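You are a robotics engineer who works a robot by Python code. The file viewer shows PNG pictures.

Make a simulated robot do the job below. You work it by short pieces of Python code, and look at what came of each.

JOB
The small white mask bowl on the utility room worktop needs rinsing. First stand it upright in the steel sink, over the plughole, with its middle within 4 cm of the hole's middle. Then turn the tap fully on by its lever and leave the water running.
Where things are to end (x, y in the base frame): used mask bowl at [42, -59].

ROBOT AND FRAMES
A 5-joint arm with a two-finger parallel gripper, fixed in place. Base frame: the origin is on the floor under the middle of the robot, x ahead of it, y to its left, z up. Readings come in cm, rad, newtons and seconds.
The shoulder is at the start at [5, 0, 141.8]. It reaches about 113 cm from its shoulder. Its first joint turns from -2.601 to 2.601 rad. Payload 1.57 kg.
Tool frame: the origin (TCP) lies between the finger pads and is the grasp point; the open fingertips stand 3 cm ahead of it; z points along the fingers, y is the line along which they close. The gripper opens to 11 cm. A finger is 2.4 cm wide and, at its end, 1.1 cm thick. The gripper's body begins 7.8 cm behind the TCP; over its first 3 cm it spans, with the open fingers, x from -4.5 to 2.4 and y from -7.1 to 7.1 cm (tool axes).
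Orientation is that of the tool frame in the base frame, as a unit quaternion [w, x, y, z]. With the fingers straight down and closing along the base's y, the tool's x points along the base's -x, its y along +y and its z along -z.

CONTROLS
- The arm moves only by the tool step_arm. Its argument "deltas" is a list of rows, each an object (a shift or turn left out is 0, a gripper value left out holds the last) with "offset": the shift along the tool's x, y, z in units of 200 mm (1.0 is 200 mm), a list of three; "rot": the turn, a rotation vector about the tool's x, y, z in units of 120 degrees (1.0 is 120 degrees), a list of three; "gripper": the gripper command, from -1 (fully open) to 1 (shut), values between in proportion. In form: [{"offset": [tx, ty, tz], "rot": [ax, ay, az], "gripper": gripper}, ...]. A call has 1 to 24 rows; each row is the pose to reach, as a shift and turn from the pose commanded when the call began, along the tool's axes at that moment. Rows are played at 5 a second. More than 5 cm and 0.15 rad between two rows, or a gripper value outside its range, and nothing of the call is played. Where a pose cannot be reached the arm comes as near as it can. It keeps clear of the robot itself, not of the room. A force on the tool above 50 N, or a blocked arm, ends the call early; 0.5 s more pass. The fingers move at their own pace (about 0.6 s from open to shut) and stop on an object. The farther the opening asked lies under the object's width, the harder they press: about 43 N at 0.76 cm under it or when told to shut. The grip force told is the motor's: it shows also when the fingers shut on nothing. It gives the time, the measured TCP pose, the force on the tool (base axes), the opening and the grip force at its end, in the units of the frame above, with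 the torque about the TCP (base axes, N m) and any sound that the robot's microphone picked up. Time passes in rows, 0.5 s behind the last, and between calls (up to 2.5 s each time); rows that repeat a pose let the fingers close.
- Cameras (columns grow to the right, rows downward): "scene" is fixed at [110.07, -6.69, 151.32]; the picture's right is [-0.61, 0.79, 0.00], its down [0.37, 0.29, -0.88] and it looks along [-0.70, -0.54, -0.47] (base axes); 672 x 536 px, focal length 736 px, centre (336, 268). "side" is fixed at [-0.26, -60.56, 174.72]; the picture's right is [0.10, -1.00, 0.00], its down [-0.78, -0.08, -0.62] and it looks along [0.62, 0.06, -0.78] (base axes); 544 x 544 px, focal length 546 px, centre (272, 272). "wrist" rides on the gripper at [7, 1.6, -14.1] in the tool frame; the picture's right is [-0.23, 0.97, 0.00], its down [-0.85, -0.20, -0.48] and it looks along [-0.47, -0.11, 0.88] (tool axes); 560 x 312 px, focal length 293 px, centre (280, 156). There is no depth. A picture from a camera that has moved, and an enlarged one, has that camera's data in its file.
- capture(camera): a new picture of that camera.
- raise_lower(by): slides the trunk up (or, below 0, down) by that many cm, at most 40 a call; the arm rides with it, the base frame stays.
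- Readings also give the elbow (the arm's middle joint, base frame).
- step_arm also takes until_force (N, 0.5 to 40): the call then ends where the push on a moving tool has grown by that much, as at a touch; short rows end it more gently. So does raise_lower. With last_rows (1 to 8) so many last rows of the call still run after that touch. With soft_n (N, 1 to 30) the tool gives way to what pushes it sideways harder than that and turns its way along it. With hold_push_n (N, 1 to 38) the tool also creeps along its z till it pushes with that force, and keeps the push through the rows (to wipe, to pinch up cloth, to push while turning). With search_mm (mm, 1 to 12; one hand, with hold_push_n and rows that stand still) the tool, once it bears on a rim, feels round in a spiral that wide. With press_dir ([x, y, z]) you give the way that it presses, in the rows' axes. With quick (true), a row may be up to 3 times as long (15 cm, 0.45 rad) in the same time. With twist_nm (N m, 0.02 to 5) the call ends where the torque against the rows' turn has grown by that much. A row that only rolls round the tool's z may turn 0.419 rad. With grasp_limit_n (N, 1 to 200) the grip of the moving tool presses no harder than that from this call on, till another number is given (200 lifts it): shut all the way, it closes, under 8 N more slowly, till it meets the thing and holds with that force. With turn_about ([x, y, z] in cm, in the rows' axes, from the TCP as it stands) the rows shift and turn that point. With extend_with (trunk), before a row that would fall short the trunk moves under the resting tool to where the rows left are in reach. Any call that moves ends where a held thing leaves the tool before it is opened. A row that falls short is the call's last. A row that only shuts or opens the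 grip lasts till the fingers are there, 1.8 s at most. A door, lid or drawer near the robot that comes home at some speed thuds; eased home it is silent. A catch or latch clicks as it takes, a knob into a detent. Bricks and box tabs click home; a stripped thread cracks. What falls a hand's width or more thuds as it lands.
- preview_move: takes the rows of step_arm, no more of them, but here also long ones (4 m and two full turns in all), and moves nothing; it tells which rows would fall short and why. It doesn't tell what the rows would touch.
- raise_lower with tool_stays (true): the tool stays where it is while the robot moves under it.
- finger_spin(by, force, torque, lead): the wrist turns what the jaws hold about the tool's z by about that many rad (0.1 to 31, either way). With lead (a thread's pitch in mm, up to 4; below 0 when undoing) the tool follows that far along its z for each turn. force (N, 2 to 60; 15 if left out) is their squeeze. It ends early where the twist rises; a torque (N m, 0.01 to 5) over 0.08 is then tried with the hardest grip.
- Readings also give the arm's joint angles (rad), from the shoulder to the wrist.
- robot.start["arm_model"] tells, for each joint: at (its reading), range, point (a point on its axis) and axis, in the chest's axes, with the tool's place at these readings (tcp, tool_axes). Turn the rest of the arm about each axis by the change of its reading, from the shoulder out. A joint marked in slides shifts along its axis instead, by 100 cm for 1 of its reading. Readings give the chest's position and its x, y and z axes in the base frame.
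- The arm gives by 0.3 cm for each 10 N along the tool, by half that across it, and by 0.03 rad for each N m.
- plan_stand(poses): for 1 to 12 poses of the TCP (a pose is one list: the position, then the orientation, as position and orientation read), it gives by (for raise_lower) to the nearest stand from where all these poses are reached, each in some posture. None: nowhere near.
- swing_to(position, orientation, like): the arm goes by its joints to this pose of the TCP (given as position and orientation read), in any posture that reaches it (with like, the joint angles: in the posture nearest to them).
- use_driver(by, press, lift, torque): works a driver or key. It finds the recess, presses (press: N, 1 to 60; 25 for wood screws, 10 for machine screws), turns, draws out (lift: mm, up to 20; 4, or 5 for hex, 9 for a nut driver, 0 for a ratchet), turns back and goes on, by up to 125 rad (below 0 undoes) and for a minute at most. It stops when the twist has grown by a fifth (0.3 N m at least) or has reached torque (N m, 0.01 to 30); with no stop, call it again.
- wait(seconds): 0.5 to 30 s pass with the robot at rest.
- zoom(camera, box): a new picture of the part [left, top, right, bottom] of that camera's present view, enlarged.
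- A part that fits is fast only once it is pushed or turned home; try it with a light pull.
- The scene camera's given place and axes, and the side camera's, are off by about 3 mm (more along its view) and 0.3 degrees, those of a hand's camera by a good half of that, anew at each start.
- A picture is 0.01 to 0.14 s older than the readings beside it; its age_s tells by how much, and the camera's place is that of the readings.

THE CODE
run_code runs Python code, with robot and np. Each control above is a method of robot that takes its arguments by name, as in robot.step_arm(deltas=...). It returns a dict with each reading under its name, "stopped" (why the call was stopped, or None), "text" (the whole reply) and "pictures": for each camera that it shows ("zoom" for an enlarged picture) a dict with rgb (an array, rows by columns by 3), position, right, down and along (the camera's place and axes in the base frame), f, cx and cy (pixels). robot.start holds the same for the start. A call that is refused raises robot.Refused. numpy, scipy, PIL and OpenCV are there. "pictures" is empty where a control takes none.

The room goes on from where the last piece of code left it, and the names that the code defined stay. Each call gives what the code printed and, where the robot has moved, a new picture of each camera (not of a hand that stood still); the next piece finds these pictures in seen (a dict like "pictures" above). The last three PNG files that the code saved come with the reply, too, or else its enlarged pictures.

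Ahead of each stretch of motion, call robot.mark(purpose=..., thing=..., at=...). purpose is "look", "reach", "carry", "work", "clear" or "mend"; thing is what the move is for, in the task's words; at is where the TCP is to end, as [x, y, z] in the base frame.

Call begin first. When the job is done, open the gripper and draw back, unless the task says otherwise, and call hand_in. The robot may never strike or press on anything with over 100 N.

Request:
begin()

```text
The code runs in /workdir/runs/start0.
clock: 0.0
position: [65.31, -19.32, 117.96]
orientation: [0.0, 0.0, 1.0, 0.0]
force: [0.0, 1.0, 0.2]
moment: [0.0, 0.05, -0.04]
finger_gap: 11.02
grip_force: 0.1
joint angles: [0.309, 0.0, 0.0, 0.113, 0.0, -1.571, -0.309]
elbow: [55.42, -16.33, 141.81]
trunk travel left (down, up): [-91.3, 5.7]
chest position: [0.01, -0.08, 141.79]
chest axes: [[1.0, -0.0004, -0.0001], [0.0004, 1.0, 0.0], [0.0001, 0.0, 1.0]]
at 0 s; pictures: scene, wrist, side
```

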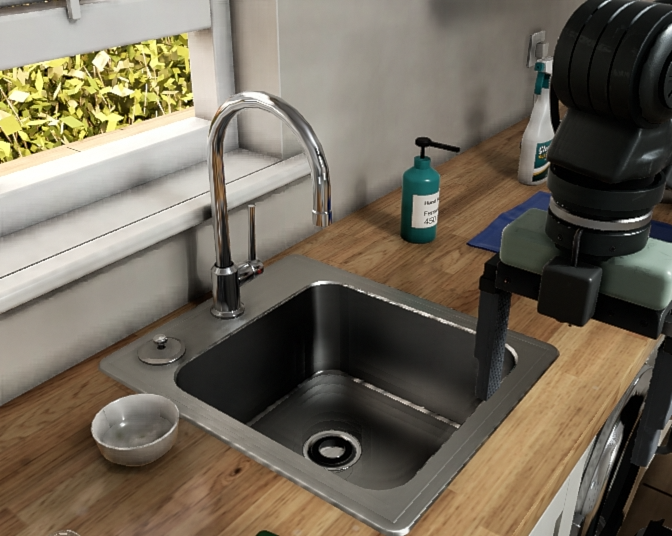

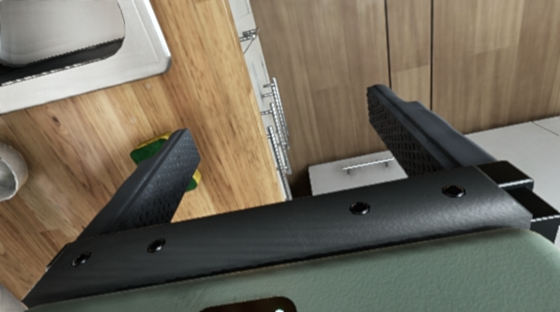

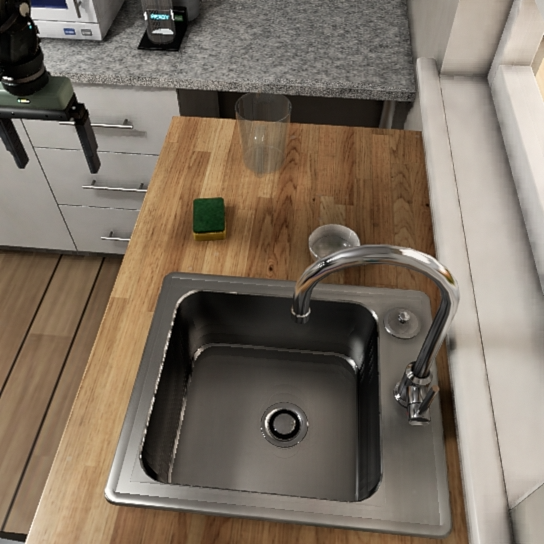

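```python
import json
print(robot.start.keys())
print(robot.start['arm_model'])
print(robot.start['text'])
for k,v in robot.start['pictures'].items():
    print(k,{a:b for a,b in v.items() if a!='rgb'})
z1=robot.zoom(camera='scene',box=[70,360,210,480])
z2=robot.zoom(camera='scene',box=[170,180,330,330])
z3=robot.zoom(camera='side',box=[360,330,470,440])
```

```text
dict_keys(['stopped', 'text', 'clock', 'position', 'orientation', 'force', 'moment', 'finger_gap', 'grip_force', 'joint angles', 'elbow', 'trunk travel left (down, up)', 'chest position', 'chest axes', 'pictures', 'arm_model'])
{'at': [0.30875, 0.00017, 0.0, 0.11257, 0.0, -1.5708, -0.3084], 'range': [[-2.56563, 2.56563], [0.0, 0.0], [0.0, 0.0], [0.0, 0.38397], [-2.86234, 2.86234], [-2.00713, 2.00713], [-3.00197, 3.00197]], 'point': [[4.99, 0.0, -10.98], [4.99, 0.0, 0.02], [43.1, -12.16, 0.02], [55.73, -16.19, 0.02], [55.73, -16.19, 0.02], [65.26, -19.23, 0.02], [65.26, -19.23, -6.48]], 'axis': [[0.0001, 0.0, -1.0], [0.0, 0.0, 0.0], [0.0, 0.0, 0.0], [0.9527, -0.3039, 0.0001], [0.9527, -0.3039, 0.0001], [-0.3039, -0.9527, 0.0], [0.0, 0.0, -1.0]], 'slides': [False, False, False, True, False, False, False], 'tcp': [65.26, -19.23, -23.78], 'tool_axes': [[-1.0, 0.0004, 0.0], [0.0004, 1.0, 0.0], [0.0, 0.0, -1.0]]}
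clock: 0.0
position: [65.31, -19.32, 117.96]
orientation: [0.0, 0.0, 1.0, 0.0]
force: [0.0, 1.0, 0.2]
moment: [0.0, 0.05, -0.04]
finger_gap: 11.02
grip_force: 0.1
joint angles: [0.309, 0.0, 0.0, 0.113, 0.0, -1.571, -0.309]
elbow: [55.42, -16.33, 141.81]
trunk travel left (down, up): [-91.3, 5.7]
chest position: [0.01, -0.08, 141.79]
chest axes: [[1.0, -0.0004, -0.0001], [0.0004, 1.0, 0.0], [0.0001, 0.0, 1.0]]
scene {'position': array([110.07,  -6.69, 151.32]), 'right': array([-0.6073,  0.7945,  0.    ]), 'down': array([ 0.3731,  0.2852, -0.8829]), 'along': array([-0.7014, -0.5361, -0.4696]), 'f': 736.3, 'cx': 336.0, 'cy': 268.0, 'age_s': 0.021}
wrist {'position': array([ 58.26, -17.69, 131.99]), 'right': array([ 2.300e-01,  9.732e-01, -6.000e-04]), 'down': array([ 0.8556, -0.2019,  0.4768]), 'along': array([ 0.4638, -0.1102, -0.879 ]), 'f': 293.3, 'cx': 280.0, 'cy': 156.0, 'age_s': 0.029}
side {'position': array([ -0.26, -60.56, 174.72]), 'right': array([ 0.0964, -0.9953,  0.    ]), 'down': array([-0.7813, -0.0757, -0.6196]), 'along': array([ 0.6167,  0.0598, -0.7849]), 'f': 546.5, 'cx': 272.0, 'cy': 272.0, 'age_s': 0.04}
at 0 s; pictures: 002_zoom.png, 003_zoom.png, 004_zoom.png
```

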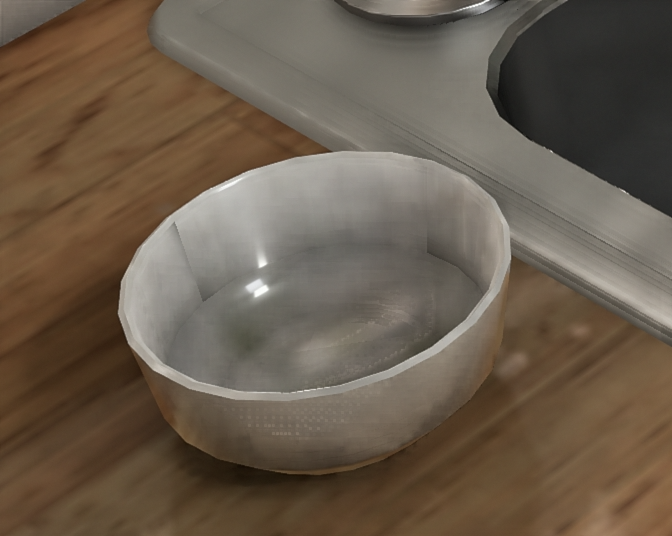

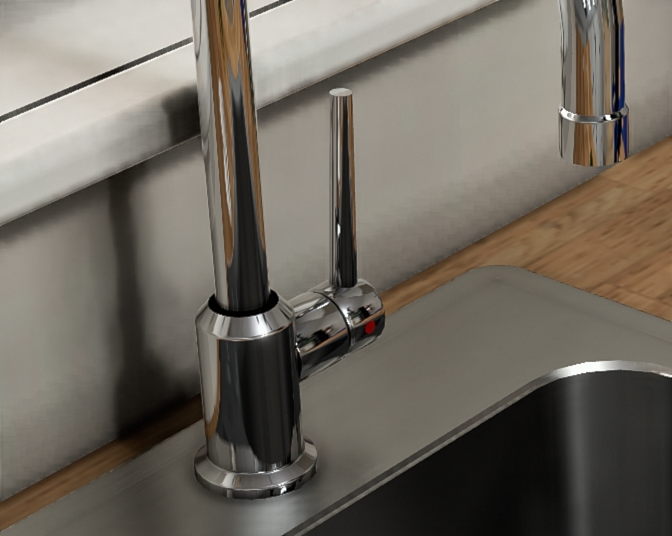

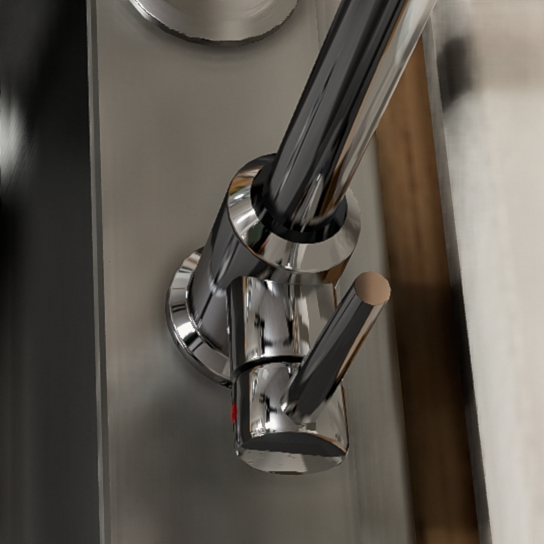

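```python
from PIL import Image
Z={'s_bowl':z1['pictures']['zoom'],'s_tap':z2['pictures']['zoom'],'d_tap':z3['pictures']['zoom']}
Z['d_bowl']=robot.zoom(camera='side',box=[285,200,385,300])['pictures']['zoom']
Z['d_hole']=robot.zoom(camera='side',box=[235,375,335,475])['pictures']['zoom']
Z['s_hole']=robot.zoom(camera='scene',box=[275,405,390,495])['pictures']['zoom']
for k,v in Z.items(): print(k,v['rgb'].shape,{a:b for a,b in v.items() if a!='rgb'})
```

```text
s_bowl (536, 672, 3) {'position': array([110.07,  -6.69, 151.32]), 'right': array([-0.6073,  0.7945,  0.    ]), 'down': array([ 0.3731,  0.2852, -0.8829]), 'along': array([-0.7014, -0.5361, -0.4696]), 'f': 3288.9, 'cx': 1211.5, 'cy': -410.9, 'age_s': 0.021}
s_tap (536, 672, 3) {'position': array([110.07,  -6.69, 151.32]), 'right': array([-0.6073,  0.7945,  0.    ]), 'down': array([ 0.3731,  0.2852, -0.8829]), 'along': array([-0.7014, -0.5361, -0.4696]), 'f': 2631.1, 'cx': 643.3, 'cy': 314.5, 'age_s': 0.021}
d_tap (544, 544, 3) {'position': array([ -0.26, -60.56, 174.72]), 'right': array([ 0.0964, -0.9953,  0.    ]), 'down': array([-0.7813, -0.0757, -0.6196]), 'along': array([ 0.6167,  0.0598, -0.7849]), 'f': 2702.9, 'cx': -435.2, 'cy': -286.8, 'age_s': 0.04}
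d_bowl (544, 544, 3) {'position': array([ -0.26, -60.56, 174.72]), 'right': array([ 0.0964, -0.9953,  0.    ]), 'down': array([-0.7813, -0.0757, -0.6196]), 'along': array([ 0.6167,  0.0598, -0.7849]), 'f': 2973.2, 'cx': -70.7, 'cy': 391.7, 'age_s': 0.04}
d_hole (544, 544, 3) {'position': array([ -0.26, -60.56, 174.72]), 'right': array([ 0.0964, -0.9953,  0.    ]), 'down': array([-0.7813, -0.0757, -0.6196]), 'along': array([ 0.6167,  0.0598, -0.7849]), 'f': 2973.2, 'cx': 201.3, 'cy': -560.3, 'age_s': 0.04}
s_hole (536, 672, 3) {'position': array([110.07,  -6.69, 151.32]), 'right': array([-0.6073,  0.7945,  0.    ]), 'down': array([ 0.3731,  0.2852, -0.8829]), 'along': array([-0.7014, -0.5361, -0.4696]), 'f': 4302.7, 'cx': 356.5, 'cy': -795.5, 'age_s': 0.021}
at 0 s; pictures: 005_zoom.png, 006_zoom.png, 007_zoom.png
```

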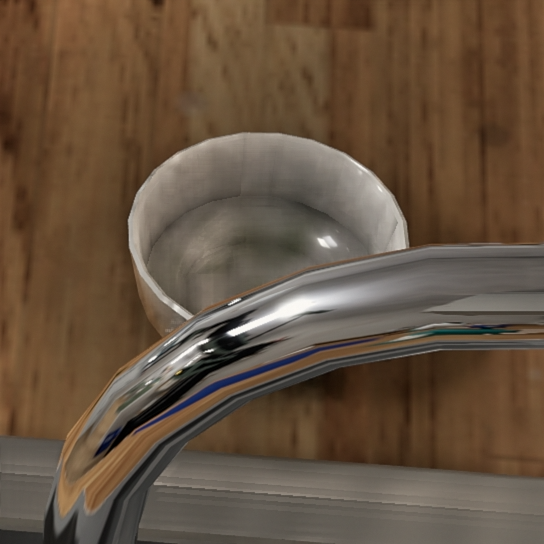

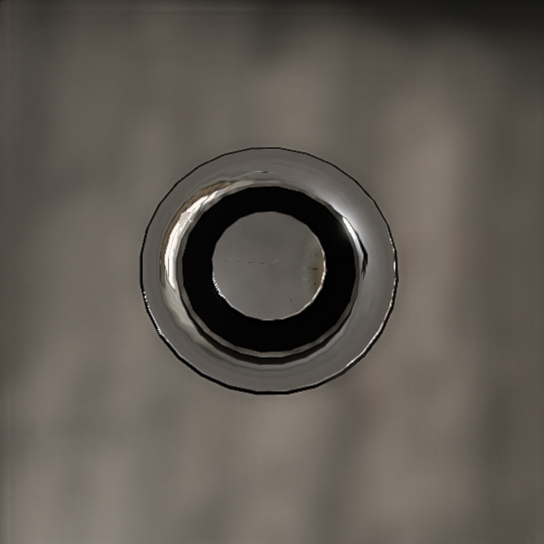

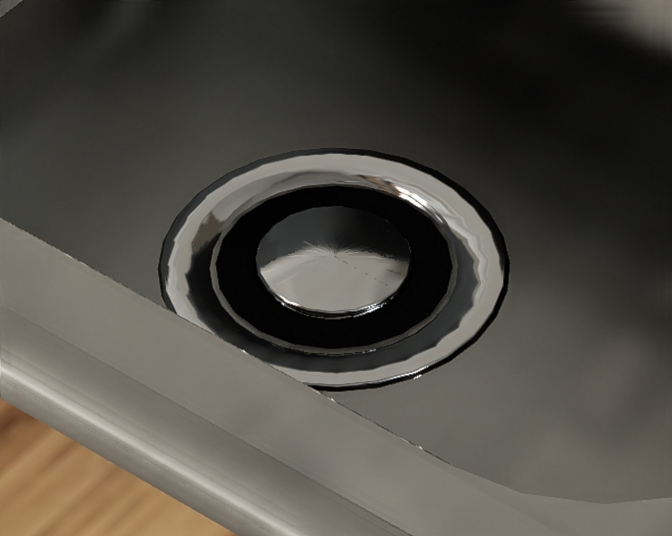

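```python
S=robot.start['pictures']['scene'];D=robot.start['pictures']['side'];W0=robot.start['pictures']['wrist']
def ray(c,u,v):
    d=np.array(c['along'])+np.array(c['right'])*(u-c['cx'])/c['f']+np.array(c['down'])*(v-c['cy'])/c['f']
    return np.array(c['position'],float),d/np.linalg.norm(d)
def tri(*obs):
    A=np.zeros((3,3));b=np.zeros(3);rs=[]
    for c,u,v in obs:
        o,d=ray(c,u,v);M=np.eye(3)-np.outer(d,d);A+=M;b+=M@o;rs.append((o,M))
    p=np.linalg.solve(A,b)
    return p.round(2),[round(float(np.linalg.norm(M@(p-o))),2) for o,M in rs]
def onz(c,u,v,z):
    o,d=ray(c,u,v);return (o+d*(z-o[2])/d[2])
def proj(c,p):
    q=np.array(p)-c['position'];z=q@c['along']
    return np.stack([c['cx']+c['f']*(q@c['right'])/z,c['cy']+c['f']*(q@c['down'])/z],-1)
print('hole',tri((Z['s_hole'],334,268),(Z['d_hole'],269,270)))
print('lever top',tri((Z['s_tap'],341,92),(Z['d_tap'],372,288)))
print('lever base',tri((Z['s_tap'],344,285),(Z['d_tap'],302,405)))
print('red',tri((Z['s_tap'],370,327),(Z['d_tap'],234,412)))
print('tap collar',tri((Z['s_tap'],243,301),(Z['d_tap'],300,202)))
print('spout',tri((S,322,222),(D,301,317)))
print('plug',tri((S,161,340),(D,404,316)))
from scipy.optimize import least_squares
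sp=[(119,313),(123,281),(146,242),(178,209),(222,182),(280,161),(340,152),(392,153),(436,161),(472,178),(498,203),(511,234),(510,265),(497,299),(470,330),(430,359),(375,383),(320,396),(263,400),(210,395),(167,378),(136,350)]
dp=[(128,222),(135,192),(155,168),(180,150),(210,138),(246,132),(284,134),(320,142),(352,157),(378,177),(398,202),(408,230),(130,250),(141,280),(160,304)]
def res(x):
    r=[]
    for c,pts in((Z['s_bowl'],sp),(Z['d_bowl'],dp)):
        for u,v in pts:
            p=onz(c,u,v,x[2]);r.append(np.hypot(p[0]-x[0],p[1]-x[1])-x[3])
    return r
f=least_squares(res,[70,-66,95,5]);print(f.x,np.round(f.fun,2))
Z['s_c1']=robot.zoom(camera='scene',box=[80,320,200,416])['pictures']['zoom']
Z['d_c1']=robot.zoom(camera='side',box=[360,260,470,370])['pictures']['zoom']
Z['s_sp']=robot.zoom(camera='scene',box=[160,70,380,246])['pictures']['zoom']
```

```text
hole (array([ 41.97, -59.13,  74.13]), [0.29, 0.29])
lever top (array([ 35.46, -79.61, 106.83]), [0.31, 0.31])
lever base (array([ 36.02, -79.62,  97.82]), [0.26, 0.26])
red (array([ 36.28, -77.9 ,  96.38]), [0.28, 0.28])
tap collar (array([ 42.03, -79.66,  99.49]), [0.29, 0.29])
spout (array([ 41.94, -60.73, 111.72]), [0.27, 0.27])
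plug (array([ 55.99, -78.86,  93.56]), [0.18, 0.18])
[ 70.51430827 -65.99164855  95.31780437   4.99177134] [ 0.22  0.21  0.17  0.22  0.21  0.15  0.03 -0.04 -0.05 -0.11 -0.18 -0.23
 -0.24 -0.19 -0.17 -0.14 -0.13 -0.1  -0.04  0.08  0.12  0.13  0.19  0.21
  0.11  0.05 -0.02 -0.1  -0.19 -0.2  -0.23 -0.25 -0.22 -0.21  0.22  0.32
  0.38]
at 0 s; pictures: 008_zoom.png, 009_zoom.png, 010_zoom.png
```

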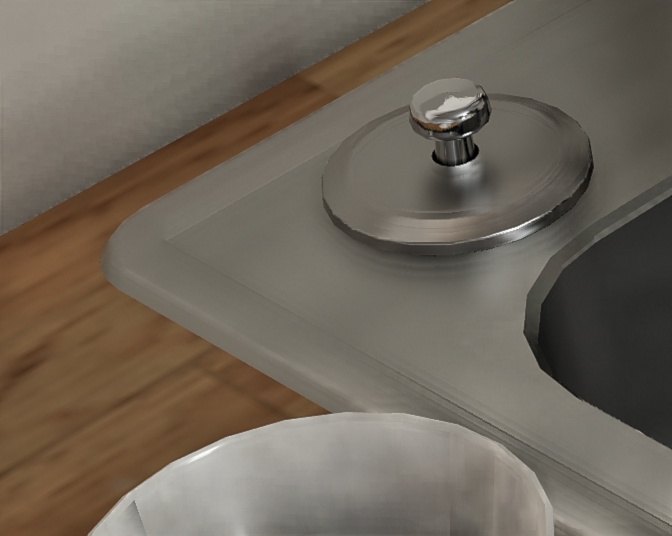

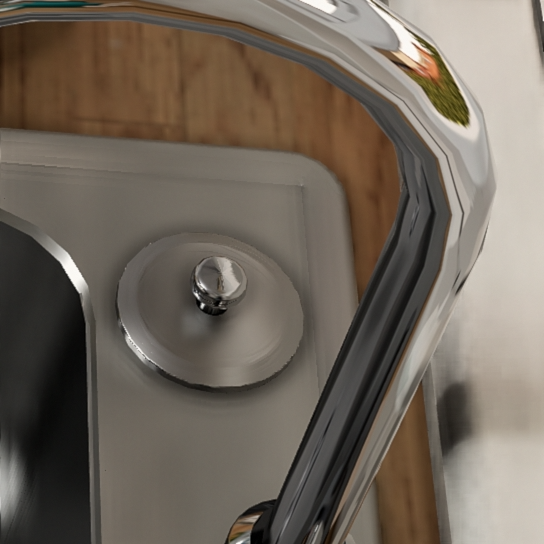

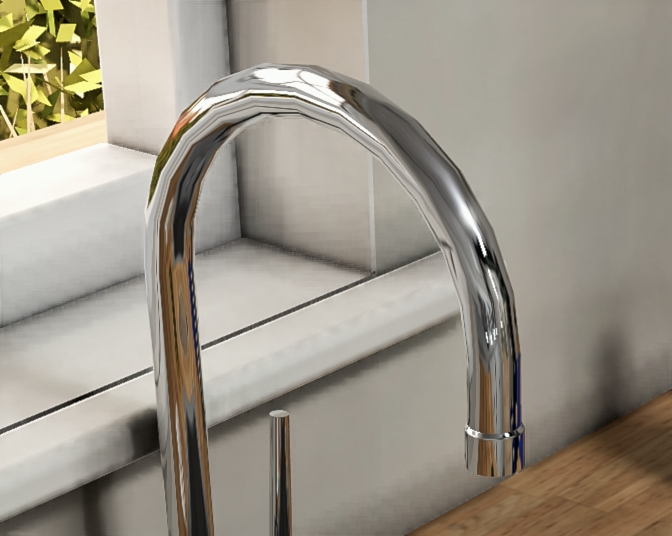

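```python
Z['s_hand']=robot.zoom(camera='scene',box=[420,0,672,420])['pictures']['zoom']
Z['d_hand']=robot.zoom(camera='side',box=[0,0,180,180])['pictures']['zoom']
Z['d_sill']=robot.zoom(camera='side',box=[344,344,544,544])['pictures']['zoom']
print('deck corner',tri((Z['s_c1'],163,241),(Z['d_c1'],302,185)))
print('plug knob',tri((Z['s_c1'],449,100),(Z['d_c1'],220,277)))
```

```text
deck corner (array([ 62.15, -82.84,  91.31]), [0.26, 0.26])
plug knob (array([ 55.9 , -78.97,  93.79]), [0.26, 0.26])
at 0 s; pictures: 011_zoom.png, 012_zoom.png, 013_zoom.png
```

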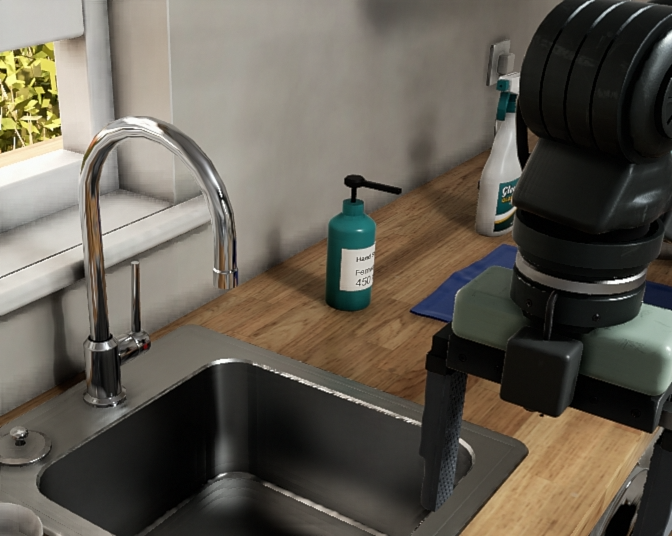

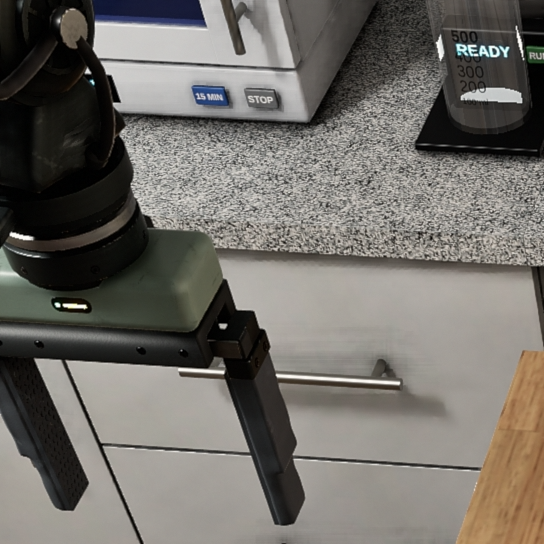

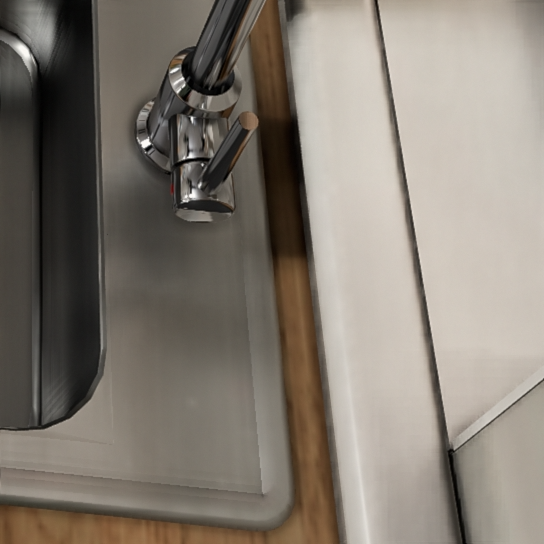

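```python
Z['s_lev']=robot.zoom(camera='scene',box=[205,240,285,304])['pictures']['zoom']
Z['d_lev']=robot.zoom(camera='side',box=[390,375,450,435])['pictures']['zoom']
Z['d_glass']=robot.zoom(camera='side',box=[170,70,390,290])['pictures']['zoom']
```

```text
at 0 s; pictures: 014_zoom.png, 015_zoom.png, 016_zoom.png
```

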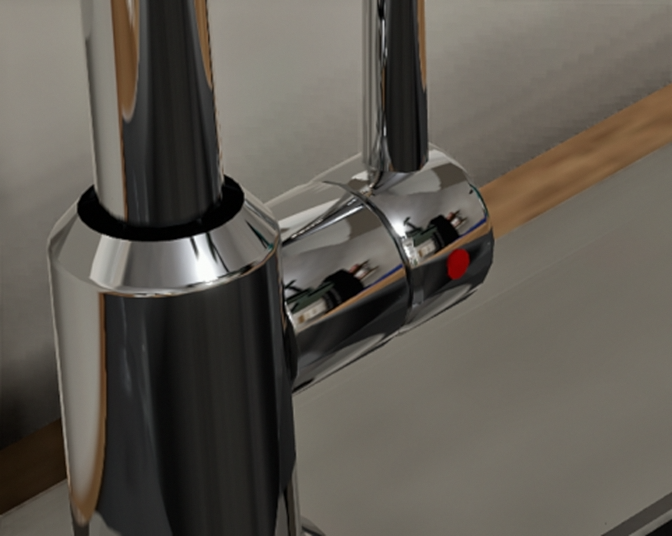

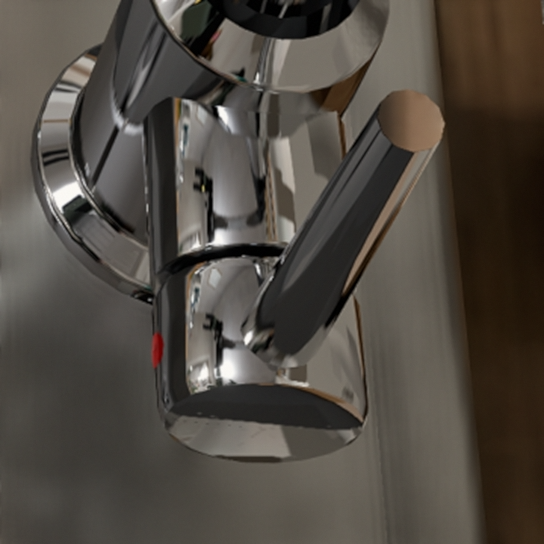

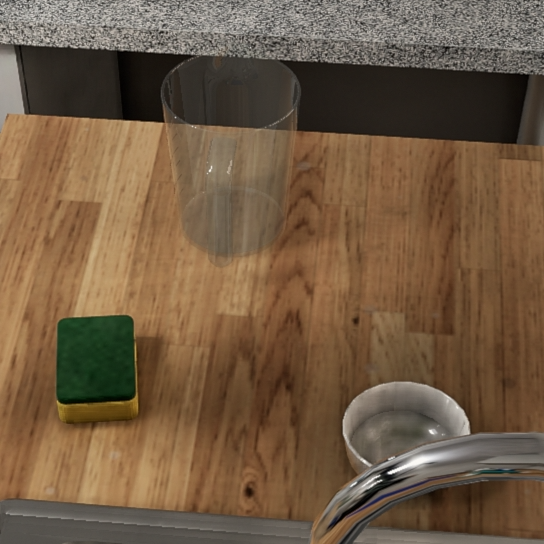

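```python
print('sill/wall corner',tri((Z['s_sp'],372,274),(Z['d_sill'],452,451)))
def ony(c,u,v,y):
    o,d=ray(c,u,v);return (o+d*(y-o[1])/d[1])
def onx(c,u,v,x):
    o,d=ray(c,u,v);return (o+d*(x-o[0])/d[0])
for z in (100,102,104,106): print('sill front',onz(Z['d_sill'],312,280,z).round(1),onz(Z['d_sill'],343,540,z).round(1),onz(S,100,262,z).round(1))
print('wall foot',onz(S,2,405,91),onz(S,380,212,91))
print('sink inner',[onz(D,u,v,91.3).round(1) for u,v in [(200,290),(360,300),(378,330),(381,470),(350,501),(170,484),(140,450),(175,310)]])
print('sink floor',[onz(D,u,v,74.3).round(1) for u,v in [(220,345),(335,355),(359,390),(358,480),(172,460),(190,370)]])
print('soap',onz(S,418,234,91).round(1));p=onz(S,418,234,91);print(onx(S,423,139,p[0]),onx(S,459,149,p[0]))
print('arch',[onx(Z['s_sp'],u,v,42).round(1) for u,v in [(280,64),(280,115),(400,110),(480,200),(521,360),(468,360),(495,472),(146,240),(195,240)]])
print('jug',onz(Z['d_glass'],232,222,91),'sponge',onz(Z['d_glass'],97,360,94))
# bowl profile: silhouette in the scene zoom
import cv2
def show(name,c,curves,scale=1):
    im=np.ascontiguousarray(c['rgb']).copy()
    for P,col in curves:
        q=proj(c,np.array(P))
        cv2.polylines(im,[np.round(q*16).astype(np.int32)],False,col,1,cv2.LINE_AA,4)
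    Image.fromarray(im).save(name)
def circ(x,y,z,r):
    t=np.linspace(0,2*np.pi,60);return np.stack([x+r*np.cos(t),y+r*np.sin(t),z+0*t],1)
def fitc(c,pts,z):
    P=np.array([onz(c,u,v,z) for u,v in pts])
    f=least_squares(lambda x:np.hypot(P[:,0]-x[0],P[:,1]-x[1])-x[2],[P[:,0].mean(),P[:,1].mean(),5]);return f.x,np.abs(f.fun).max()
a,e=fitc(Z['s_bowl'],sp,95.3);print(a,e);b,e=fitc(Z['d_bowl'],dp,95.3);print(b,e)
show('a.png',Z['s_bowl'],[(circ(a[0],a[1],95.3,a[2]),(255,0,0)),(circ(a[0],a[1],92.6,4.55),(0,255,0)),(circ(a[0],a[1],91,3),(0,0,255))])
show('b.png',Z['d_bowl'],[(circ(b[0],b[1],95.3,b[2]),(255,0,0)),(circ(b[0],b[1],92.6,4.55),(0,255,0)),(circ(b[0],b[1],91,3),(0,0,255))])
```

```text
sill/wall corner (array([ 20.11, -86.63, 108.23]), [0.45, 0.45])
sill front [ 30.1 -83.7 100. ] [ 17.9 -83.7 100. ] [ 53.5 -94.7 100. ]
sill front [ 29.3 -83.1 102. ] [ 17.4 -83.1 102. ] [ 55.7 -91.3 102. ]
sill front [ 28.5 -82.5 104. ] [ 16.9 -82.5 104. ] [ 57.9 -87.8 104. ]
sill front [ 27.7 -81.8 106. ] [ 16.4 -81.9 106. ] [ 60.1 -84.4 106. ]
wall foot [ 76.14571327 -86.95158112  91.        ] [ -4.74967648 -83.17671604  91.        ]
sink inner [array([ 59.6, -41. ,  91.3]), array([ 60.2, -71.2,  91.3]), array([ 53.9, -74.4,  91.3]), array([ 28.9, -74.3,  91.3]), array([ 23.9, -69.7,  91.3]), array([ 23.8, -43. ,  91.3]), array([ 28.4, -37.3,  91.3]), array([ 54.7, -37.3,  91.3])]
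sink floor [array([ 58. , -43.8,  74.3]), array([ 57.9, -68.1,  74.3]), array([ 50.4, -73.1,  74.3]), array([ 32.6, -72.9,  74.3]), array([ 33. , -38.8,  74.3]), array([ 51.5, -38.6,  74.3])]
soap [ -0.5 -71.5  91. ]
[ -0.52692671 -71.60726362 109.78431669] [ -0.52692671 -64.28152487 109.43289207]
arch [array([ 42. , -72.3, 127. ]), array([ 42. , -72.5, 124.8]), array([ 42. , -65.7, 126.2]), array([ 42. , -61.6, 123.2]), array([ 42. , -59.5, 116.8]), array([ 42. , -62.4, 116.1]), array([ 42. , -61. , 111.3]), array([ 42. , -81.5, 117.4]), array([ 42. , -78.2, 118.1])]
jug [ 98.48124038 -49.07542156  91.        ] sponge [ 76.57808021 -40.19269964  94.        ]
[ 70.61727352 -66.19828966   4.99503273] 0.047204422599567586
[ 70.3377411  -65.78751994   5.03147767] 0.06420897361449462
at 0 s; pictures: a.png, b.png
```

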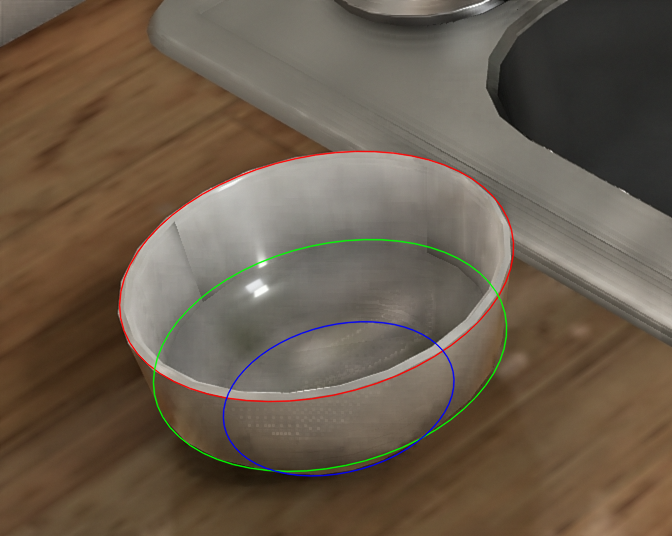

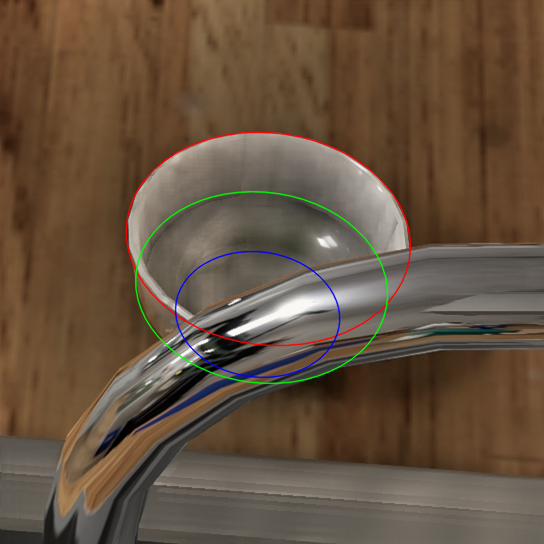

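```python
from scipy.spatial.transform import Rotation as Rot, Slerp
from scipy.interpolate import CubicSpline, PchipInterpolator
def q2R(q): return Rot.from_quat([q[1],q[2],q[3],q[0]])
def R2q(R):
    q=R.as_quat();return [float(q[3]),float(q[0]),float(q[1]),float(q[2])]
cur={'p':np.array(robot.start['position'],float),'R':q2R(robot.start['orientation'])}
def gv(gap): return float(np.clip(1-2*gap/11,-1,1))
def rows(poses,base=None):
    base=base or cur;out=[]
    for p,R,g in poses:
        r={'offset':(base['R'].inv().apply(np.array(p)-base['p'])/20).tolist(),'rot':((base['R'].inv()*R).as_rotvec()/np.radians(120)).tolist()}
        if g is not None:r['gripper']=gv(g)
        out.append(r)
    return out
def steps(poses):
    P=[cur['p']]+[np.array(p[0]) for p in poses];Rs=[cur['R']]+[p[1] for p in poses]
    return max(np.linalg.norm(P[i+1]-P[i]) for i in range(len(poses))),max((Rs[i].inv()*Rs[i+1]).magnitude() for i in range(len(poses)))
def go(poses,**kw):
    global last
    r=robot.step_arm(deltas=rows(poses),**kw);last=r
    print(r['text'])
    if r['stopped'] or 'soft_n' in kw or np.linalg.norm(np.array(r['position'])-poses[-1][0])>0.6:
        cur['p']=np.array(r['position'],float);cur['R']=q2R(r['orientation'])
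    else:
        cur['p']=np.array(poses[-1][0],float);cur['R']=poses[-1][1]
    return r
def path(pts,Rs,gs,n,ease=True):
    pts=np.array(pts,float);s=np.r_[0,np.cumsum(np.linalg.norm(np.diff(pts,axis=0),axis=1))];s/=s[-1]
    f=PchipInterpolator(s,pts);sl=Slerp(s,Rot.concatenate(Rs))
    t=np.arange(1,n+1)/n
    if ease:t=0.35*t+0.65*(3*t**2-2*t**3)
    t=np.clip(t,0,1)
    return [(f(u),sl(u),None if gs is None else float(np.interp(u,s,gs))) for u in t]
R0=cur['R']
Rg=Rot.from_euler('x',-10,degrees=True)*R0
print(Rg.as_matrix().round(3))
zg=Rg.apply([0,0,1])
bowl=np.array([70.48,-66.0,95.3])
rimpt=bowl+[0,4.87,0]
Pg=rimpt-zg*1.0
Ppre=Pg-zg*6
print(Pg,Ppre)
app=path([cur['p'],[69,-46,112],Ppre],[R0,Rot.from_euler('x',-7,degrees=True)*R0,Rg],[11,6,4],15)
print(steps(app))
print(robot.preview_move(deltas=rows(app+[(Pg,Rg,4)]))['text'])
print(robot.plan_stand(poses=[list(map(float,Pg))+R2q(Rg)])['text'])
print(robot.plan_stand(poses=[list(map(float,Pg))+R2q(Rg),list(map(float,Ppre))+R2q(Rg)])['text'])
```

```text
[[-1.     0.     0.   ]
 [ 0.     0.985 -0.174]
 [-0.    -0.174 -0.985]]
[ 70.48       -60.95635182  96.28480775] [ 70.48       -59.91446276 102.19365427]
(np.float64(3.838144300856768), 0.01745766367066252)
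would fall short: row 3, 4, 5, 6, 7, 8, 9, 10, 11, 12, 13, 14, 15, 16 (row 3: the arm can't take that pose from this posture; short by 1.9 cm and 0.0 rad; no clear posture reaches the last pose from here; with extend_with the robot looks for a place from which the rows are in reach)
by: None
by: None
at 0 s; pictures: scene, wrist, side
```

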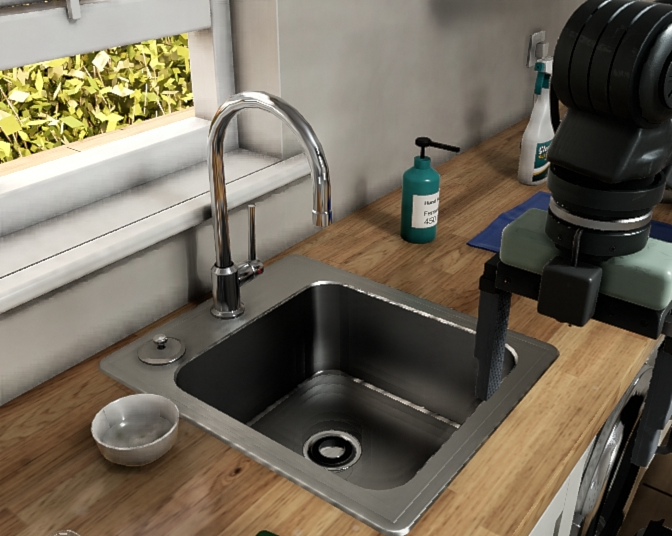

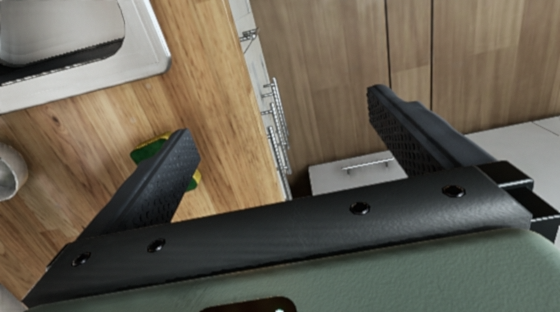

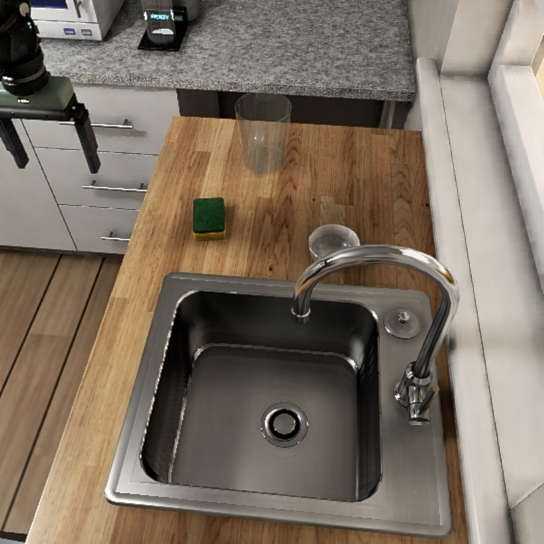

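```python
p0=cur['p']
print([a[0].round(1) for a in app[:4]])
for d in [(0,0,-1),(0,0,-2),(0,0,-4),(0,0,-10),(0,0,-20),(0,0,3),(0,-10,0),(0,-30,0),(5,-40,0),(10,0,0)]:
    print(d,robot.preview_move(deltas=rows([(p0+d,R0,None)]))['text'],'|',robot.plan_stand(poses=[list(map(float,p0+d))+R2q(R0)])['text'])
print(robot.preview_move(deltas=rows([(p0,Rg,None)])))
print(robot.preview_move(deltas=rows([(p0+[0,0,0.36],Rg,None)]))['text'])
print(robot.preview_move(deltas=rows([([70.48,-60.9,118.32],Rg,None)]))['text'])
```

```text
[array([ 65.5, -20.8, 117.9]), array([ 65.9, -23. , 117.8]), array([ 66.3, -25.7, 117.6]), array([ 66.7, -28.8, 117.1])]
(0, 0, -1) would fall short: row 1 (row 1: the arm can't take that pose from this posture; short by 1.0 cm and 0.0 rad; no clear posture reaches the last pose from here; with extend_with the robot looks for a place from which the rows are in reach) | by: None
(0, 0, -2) would fall short: row 1 (row 1: the arm can't take that pose from this posture; short by 2.0 cm and 0.0 rad; no clear posture reaches the last pose from here; with extend_with the robot looks for a place from which the rows are in reach) | by: None
(0, 0, -4) would fall short: row 1 (row 1: the arm can't take that pose from this posture; short by 4.0 cm and 0.0 rad; no clear posture reaches the last pose from here; with extend_with the robot looks for a place from which the rows are in reach) | by: None
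(0, 0, -10) would fall short: row 1 (row 1: the arm can't take that pose from this posture; short by 10.0 cm and 0.0 rad; the last pose is in reach with the trunk moved by -10.0 cm; with extend_with the robot looks for a place from which the rows are in reach) | by: -10.0
(0, 0, -20) would fall short: row 1 (row 1: the arm can't take that pose from this posture; short by 20.0 cm and 0.0 rad; the last pose is in reach with the trunk moved by -20.0 cm; with extend_with the robot looks for a place from which the rows are in reach) | by: -20.0
(0, 0, 3) would fall short: row 1 (row 1: the arm can't take that pose from this posture; short by 3.0 cm and 0.0 rad; no clear posture reaches the last pose from here; with extend_with the robot looks for a place from which the rows are in reach) | by: None
(0, -10, 0) every row is in reach | by: 0.0
(0, -30, 0) every row is in reach | by: 0.0
(5, -40, 0) every row is in reach | by: None
(10, 0, 0) every row is in reach | by: 0.0
{'stopped': None, 'text': 'every row is in reach', 'every row is in reach': '', 'pictures': {}}
every row is in reach
every row is in reach
at 0 s; pictures: scene, wrist, side
```

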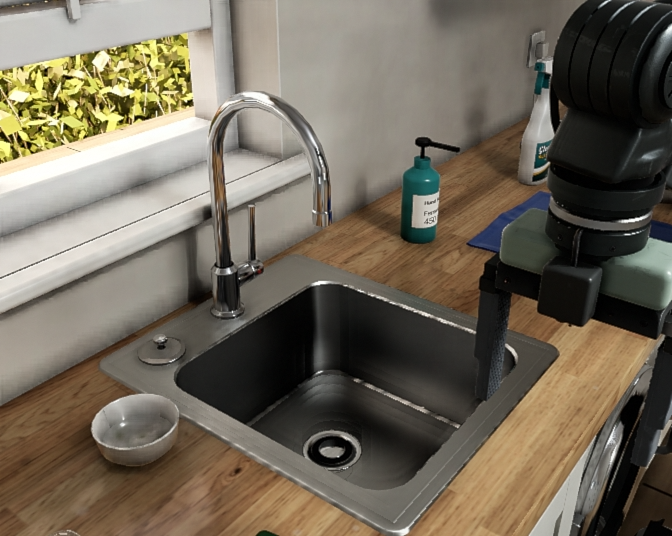

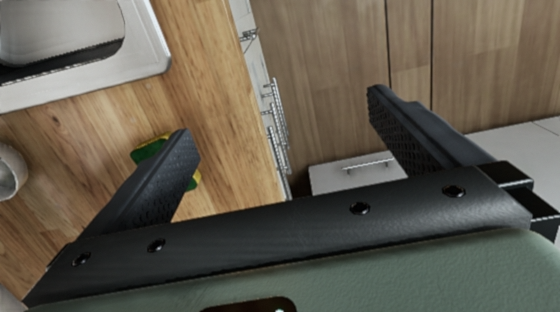

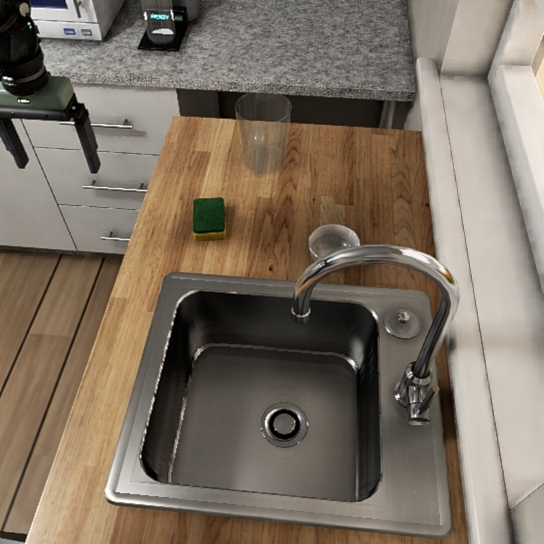

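```python
def box(p,R,x0,x1,y0,y1,z0,z1):
    c=[(x0,y0,z0),(x1,y0,z0),(x1,y1,z0),(x0,y1,z0),(x0,y0,z0),(x0,y0,z1),(x1,y0,z1),(x1,y0,z0),(x1,y0,z1),(x1,y1,z1),(x1,y1,z0),(x1,y1,z1),(x0,y1,z1),(x0,y1,z0),(x0,y1,z1),(x0,y0,z1)]
    return p+R.apply(c)
cv=[(box(p0,R0,-2.4,2.4,-5.8,5.8,-7.8,-12.3),(255,0,0)),(box(p0,R0,-1.2,1.2,-6.6,-5.5,3,-7.8),(0,255,0)),(box(p0,R0,-1.2,1.2,6.6,5.5,3,-7.8),(0,255,0)),(circ(p0[0],p0[1],p0[2]+16,3.3),(255,255,0)),(circ(p0[0],p0[1],p0[2]+23.8,4.5),(255,255,0))]
show('a.png',Z['s_hand'],cv);show('b.png',Z['d_hand'],cv)
Z['s_sill']=robot.zoom(camera='scene',box=[80,170,280,330])['pictures']['zoom']
def xl(y,z): return [[20,y,z],[70,y,z]]
show('c.png',Z['s_sill'],[(xl(-82.4,104.5),(255,0,0)),(xl(-82.4,107.7),(0,255,0)),(xl(-86.6,107.7),(0,0,255))])
```

```text
at 0 s; pictures: a.png, b.png, c.png
```

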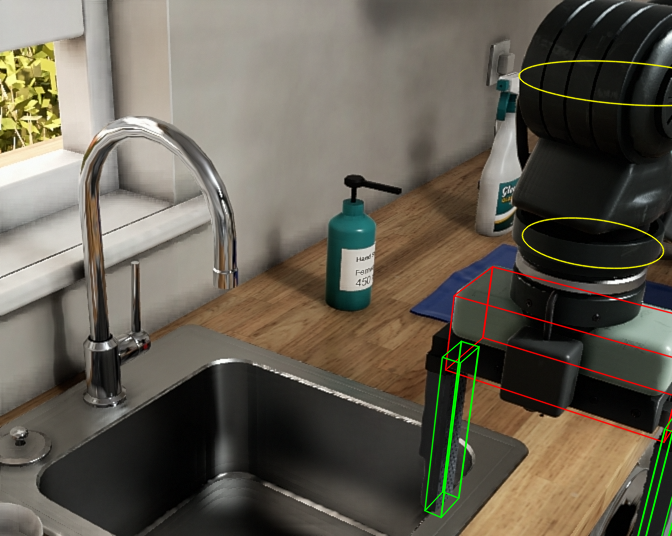

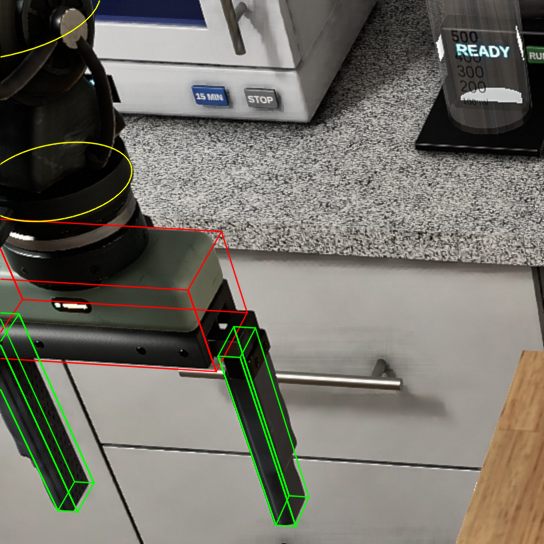

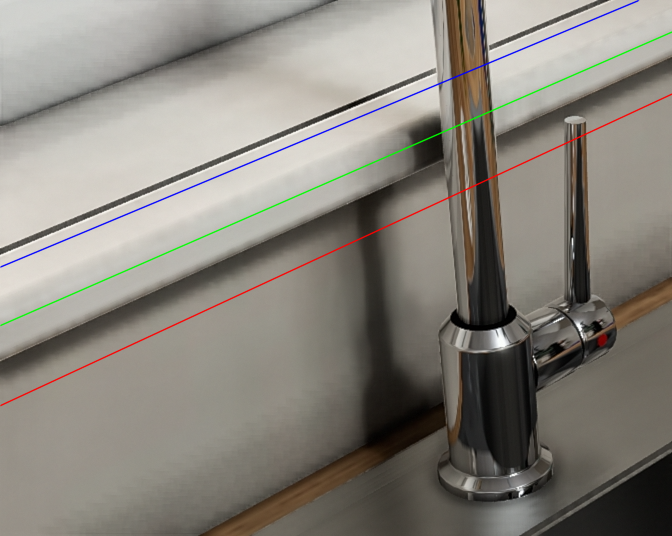

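```python
L=23.8
def level(poses,H=None):
    if H is None:H=cur['p'][2]-L*cur['R'].apply([0,0,1])[2]
    return [(np.array([p[0],p[1],H+L*R.apply([0,0,1])[2]]),R,g) for p,R,g in poses]
app=level(path([cur['p'],[Pg[0],Pg[1],118.3]],[R0,Rg],[11,4],14))
print(steps(app),robot.preview_move(deltas=rows(app))['text'])
robot.mark(purpose='reach',thing='used mask bowl',at=[float(v) for v in Pg])
r=go(app)
```

```text
(np.float64(3.951144429355813), 0.01643560782490287) every row is in reach
clock: 3.3
position: [70.34, -60.99, 118.33]
orientation: [0.0, -0.001, 0.996, -0.087]
force: [0.1, -0.4, 0.2]
moment: [-0.02, -0.01, 0.01]
finger_gap: 3.97
grip_force: 0.0
joint angles: [0.716, 0.0, 0.0, 0.346, -0.133, -1.457, -0.71]
elbow: [62.82, -50.38, 141.78]
joints allow a turn about the tool's z of: [3.665, -2.269]
trunk travel left (down, up): [-91.3, 5.7]
chest position: [0.0, -0.08, 141.79]
chest axes: [[1.0, -0.0004, 0.0], [0.0004, 1.0, 0.0], [0.0, 0.0, 1.0]]
at 3 s; pictures: scene, wrist, side
```

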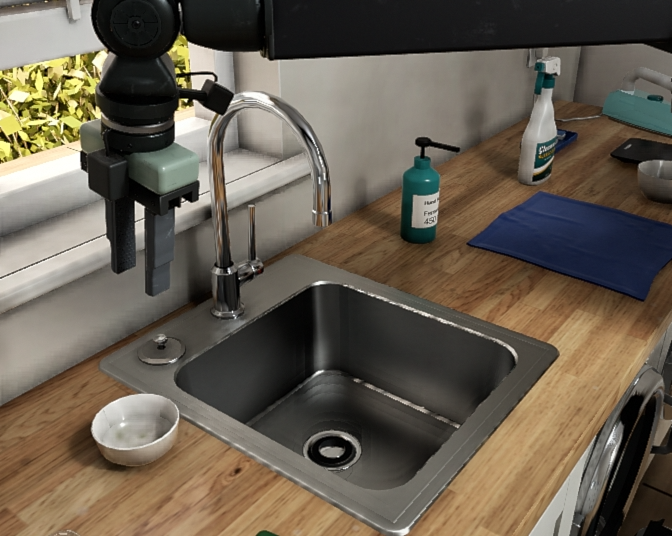

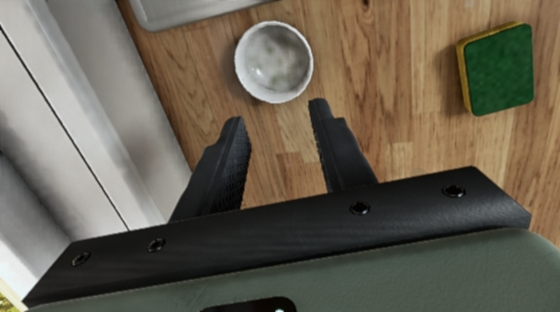

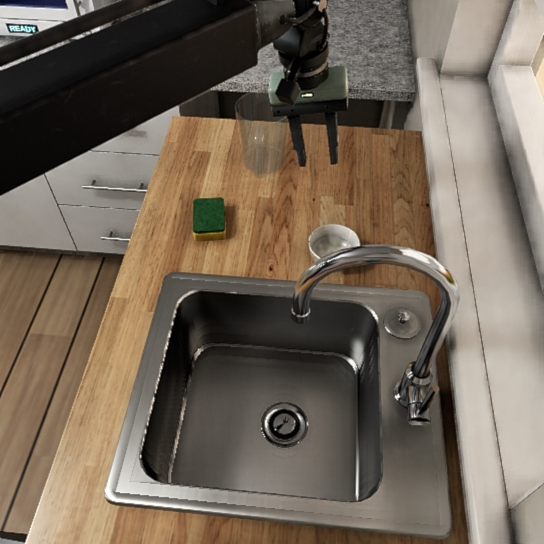

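```python
Z['s_other']=robot.zoom(camera='scene',box=[552,120,672,216])['pictures']['zoom']
Image.fromarray(Z['s_other']['rgb']).save('a.png')
zw=robot.zoom(camera='wrist',box=[180,5,380,117])['pictures']['zoom']
show('b.png',zw,[(circ(bowl[0],bowl[1],95.3,5.0),(255,0,0))])
za=robot.zoom(camera='scene',box=[40,0,400,300])['pictures']['zoom']
Wc=np.array(r['position'])-L*Rg.apply([0,0,1]);ad=Wc-np.array([5,-0.08,Wc[2]]);ad/=np.linalg.norm(ad);sd=np.array([-ad[1],ad[0],0])
show('c.png',za,[([Wc-ad*8+sd*3.5+[0,0,-3.5],Wc-ad*40+sd*3.5+[0,0,-3.5]],(255,0,0)),(box(np.array(r['position']),Rg,5.5,9.5,0,3.3,-13.3,-18),(0,255,0))])
```

```text
at 3 s; pictures: a.png, b.png, c.png
```

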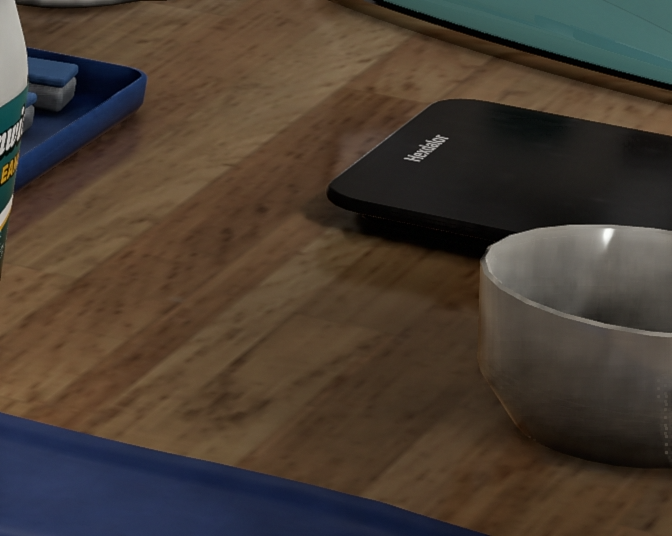

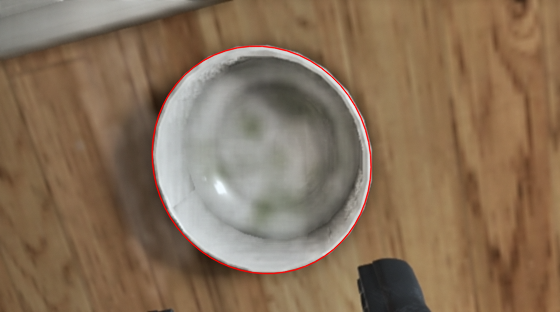

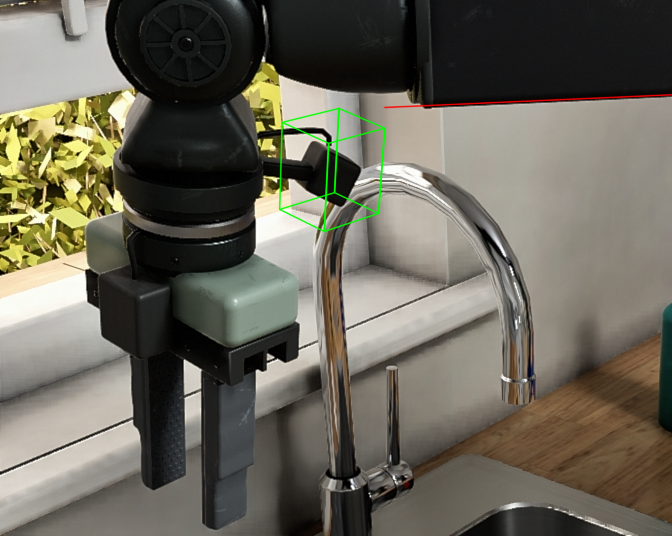

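```python
def lift(by,**kw):
    global last
    z0=last['position'][2]
    r=robot.raise_lower(by=by,**kw);last=r;print(r['text'])
    cur['p']=cur['p']+[0,0,r['position'][2]-z0]
    return r
r=lift(-22.05)
```

```text
clock: 6.1
position: [70.4, -60.91, 96.15]
orientation: [0.0, -0.001, 0.996, -0.088]
force: [-0.3, 0.5, 0.0]
moment: [0.0, 0.0, -0.02]
finger_gap: 3.97
grip_force: 0.0
joint angles: [0.714, 0.0, 0.0, 0.346, -0.133, -1.457, -0.709]
elbow: [63.07, -50.06, 119.83]
trunk travel left (down, up): [-69.2, 27.8]
chest position: [0.0, -0.01, 119.71]
chest axes: [[1.0, -0.0003, -0.0001], [0.0003, 1.0, 0.0001], [0.0001, -0.0001, 1.0]]
at 6 s; pictures: scene, wrist, side
```

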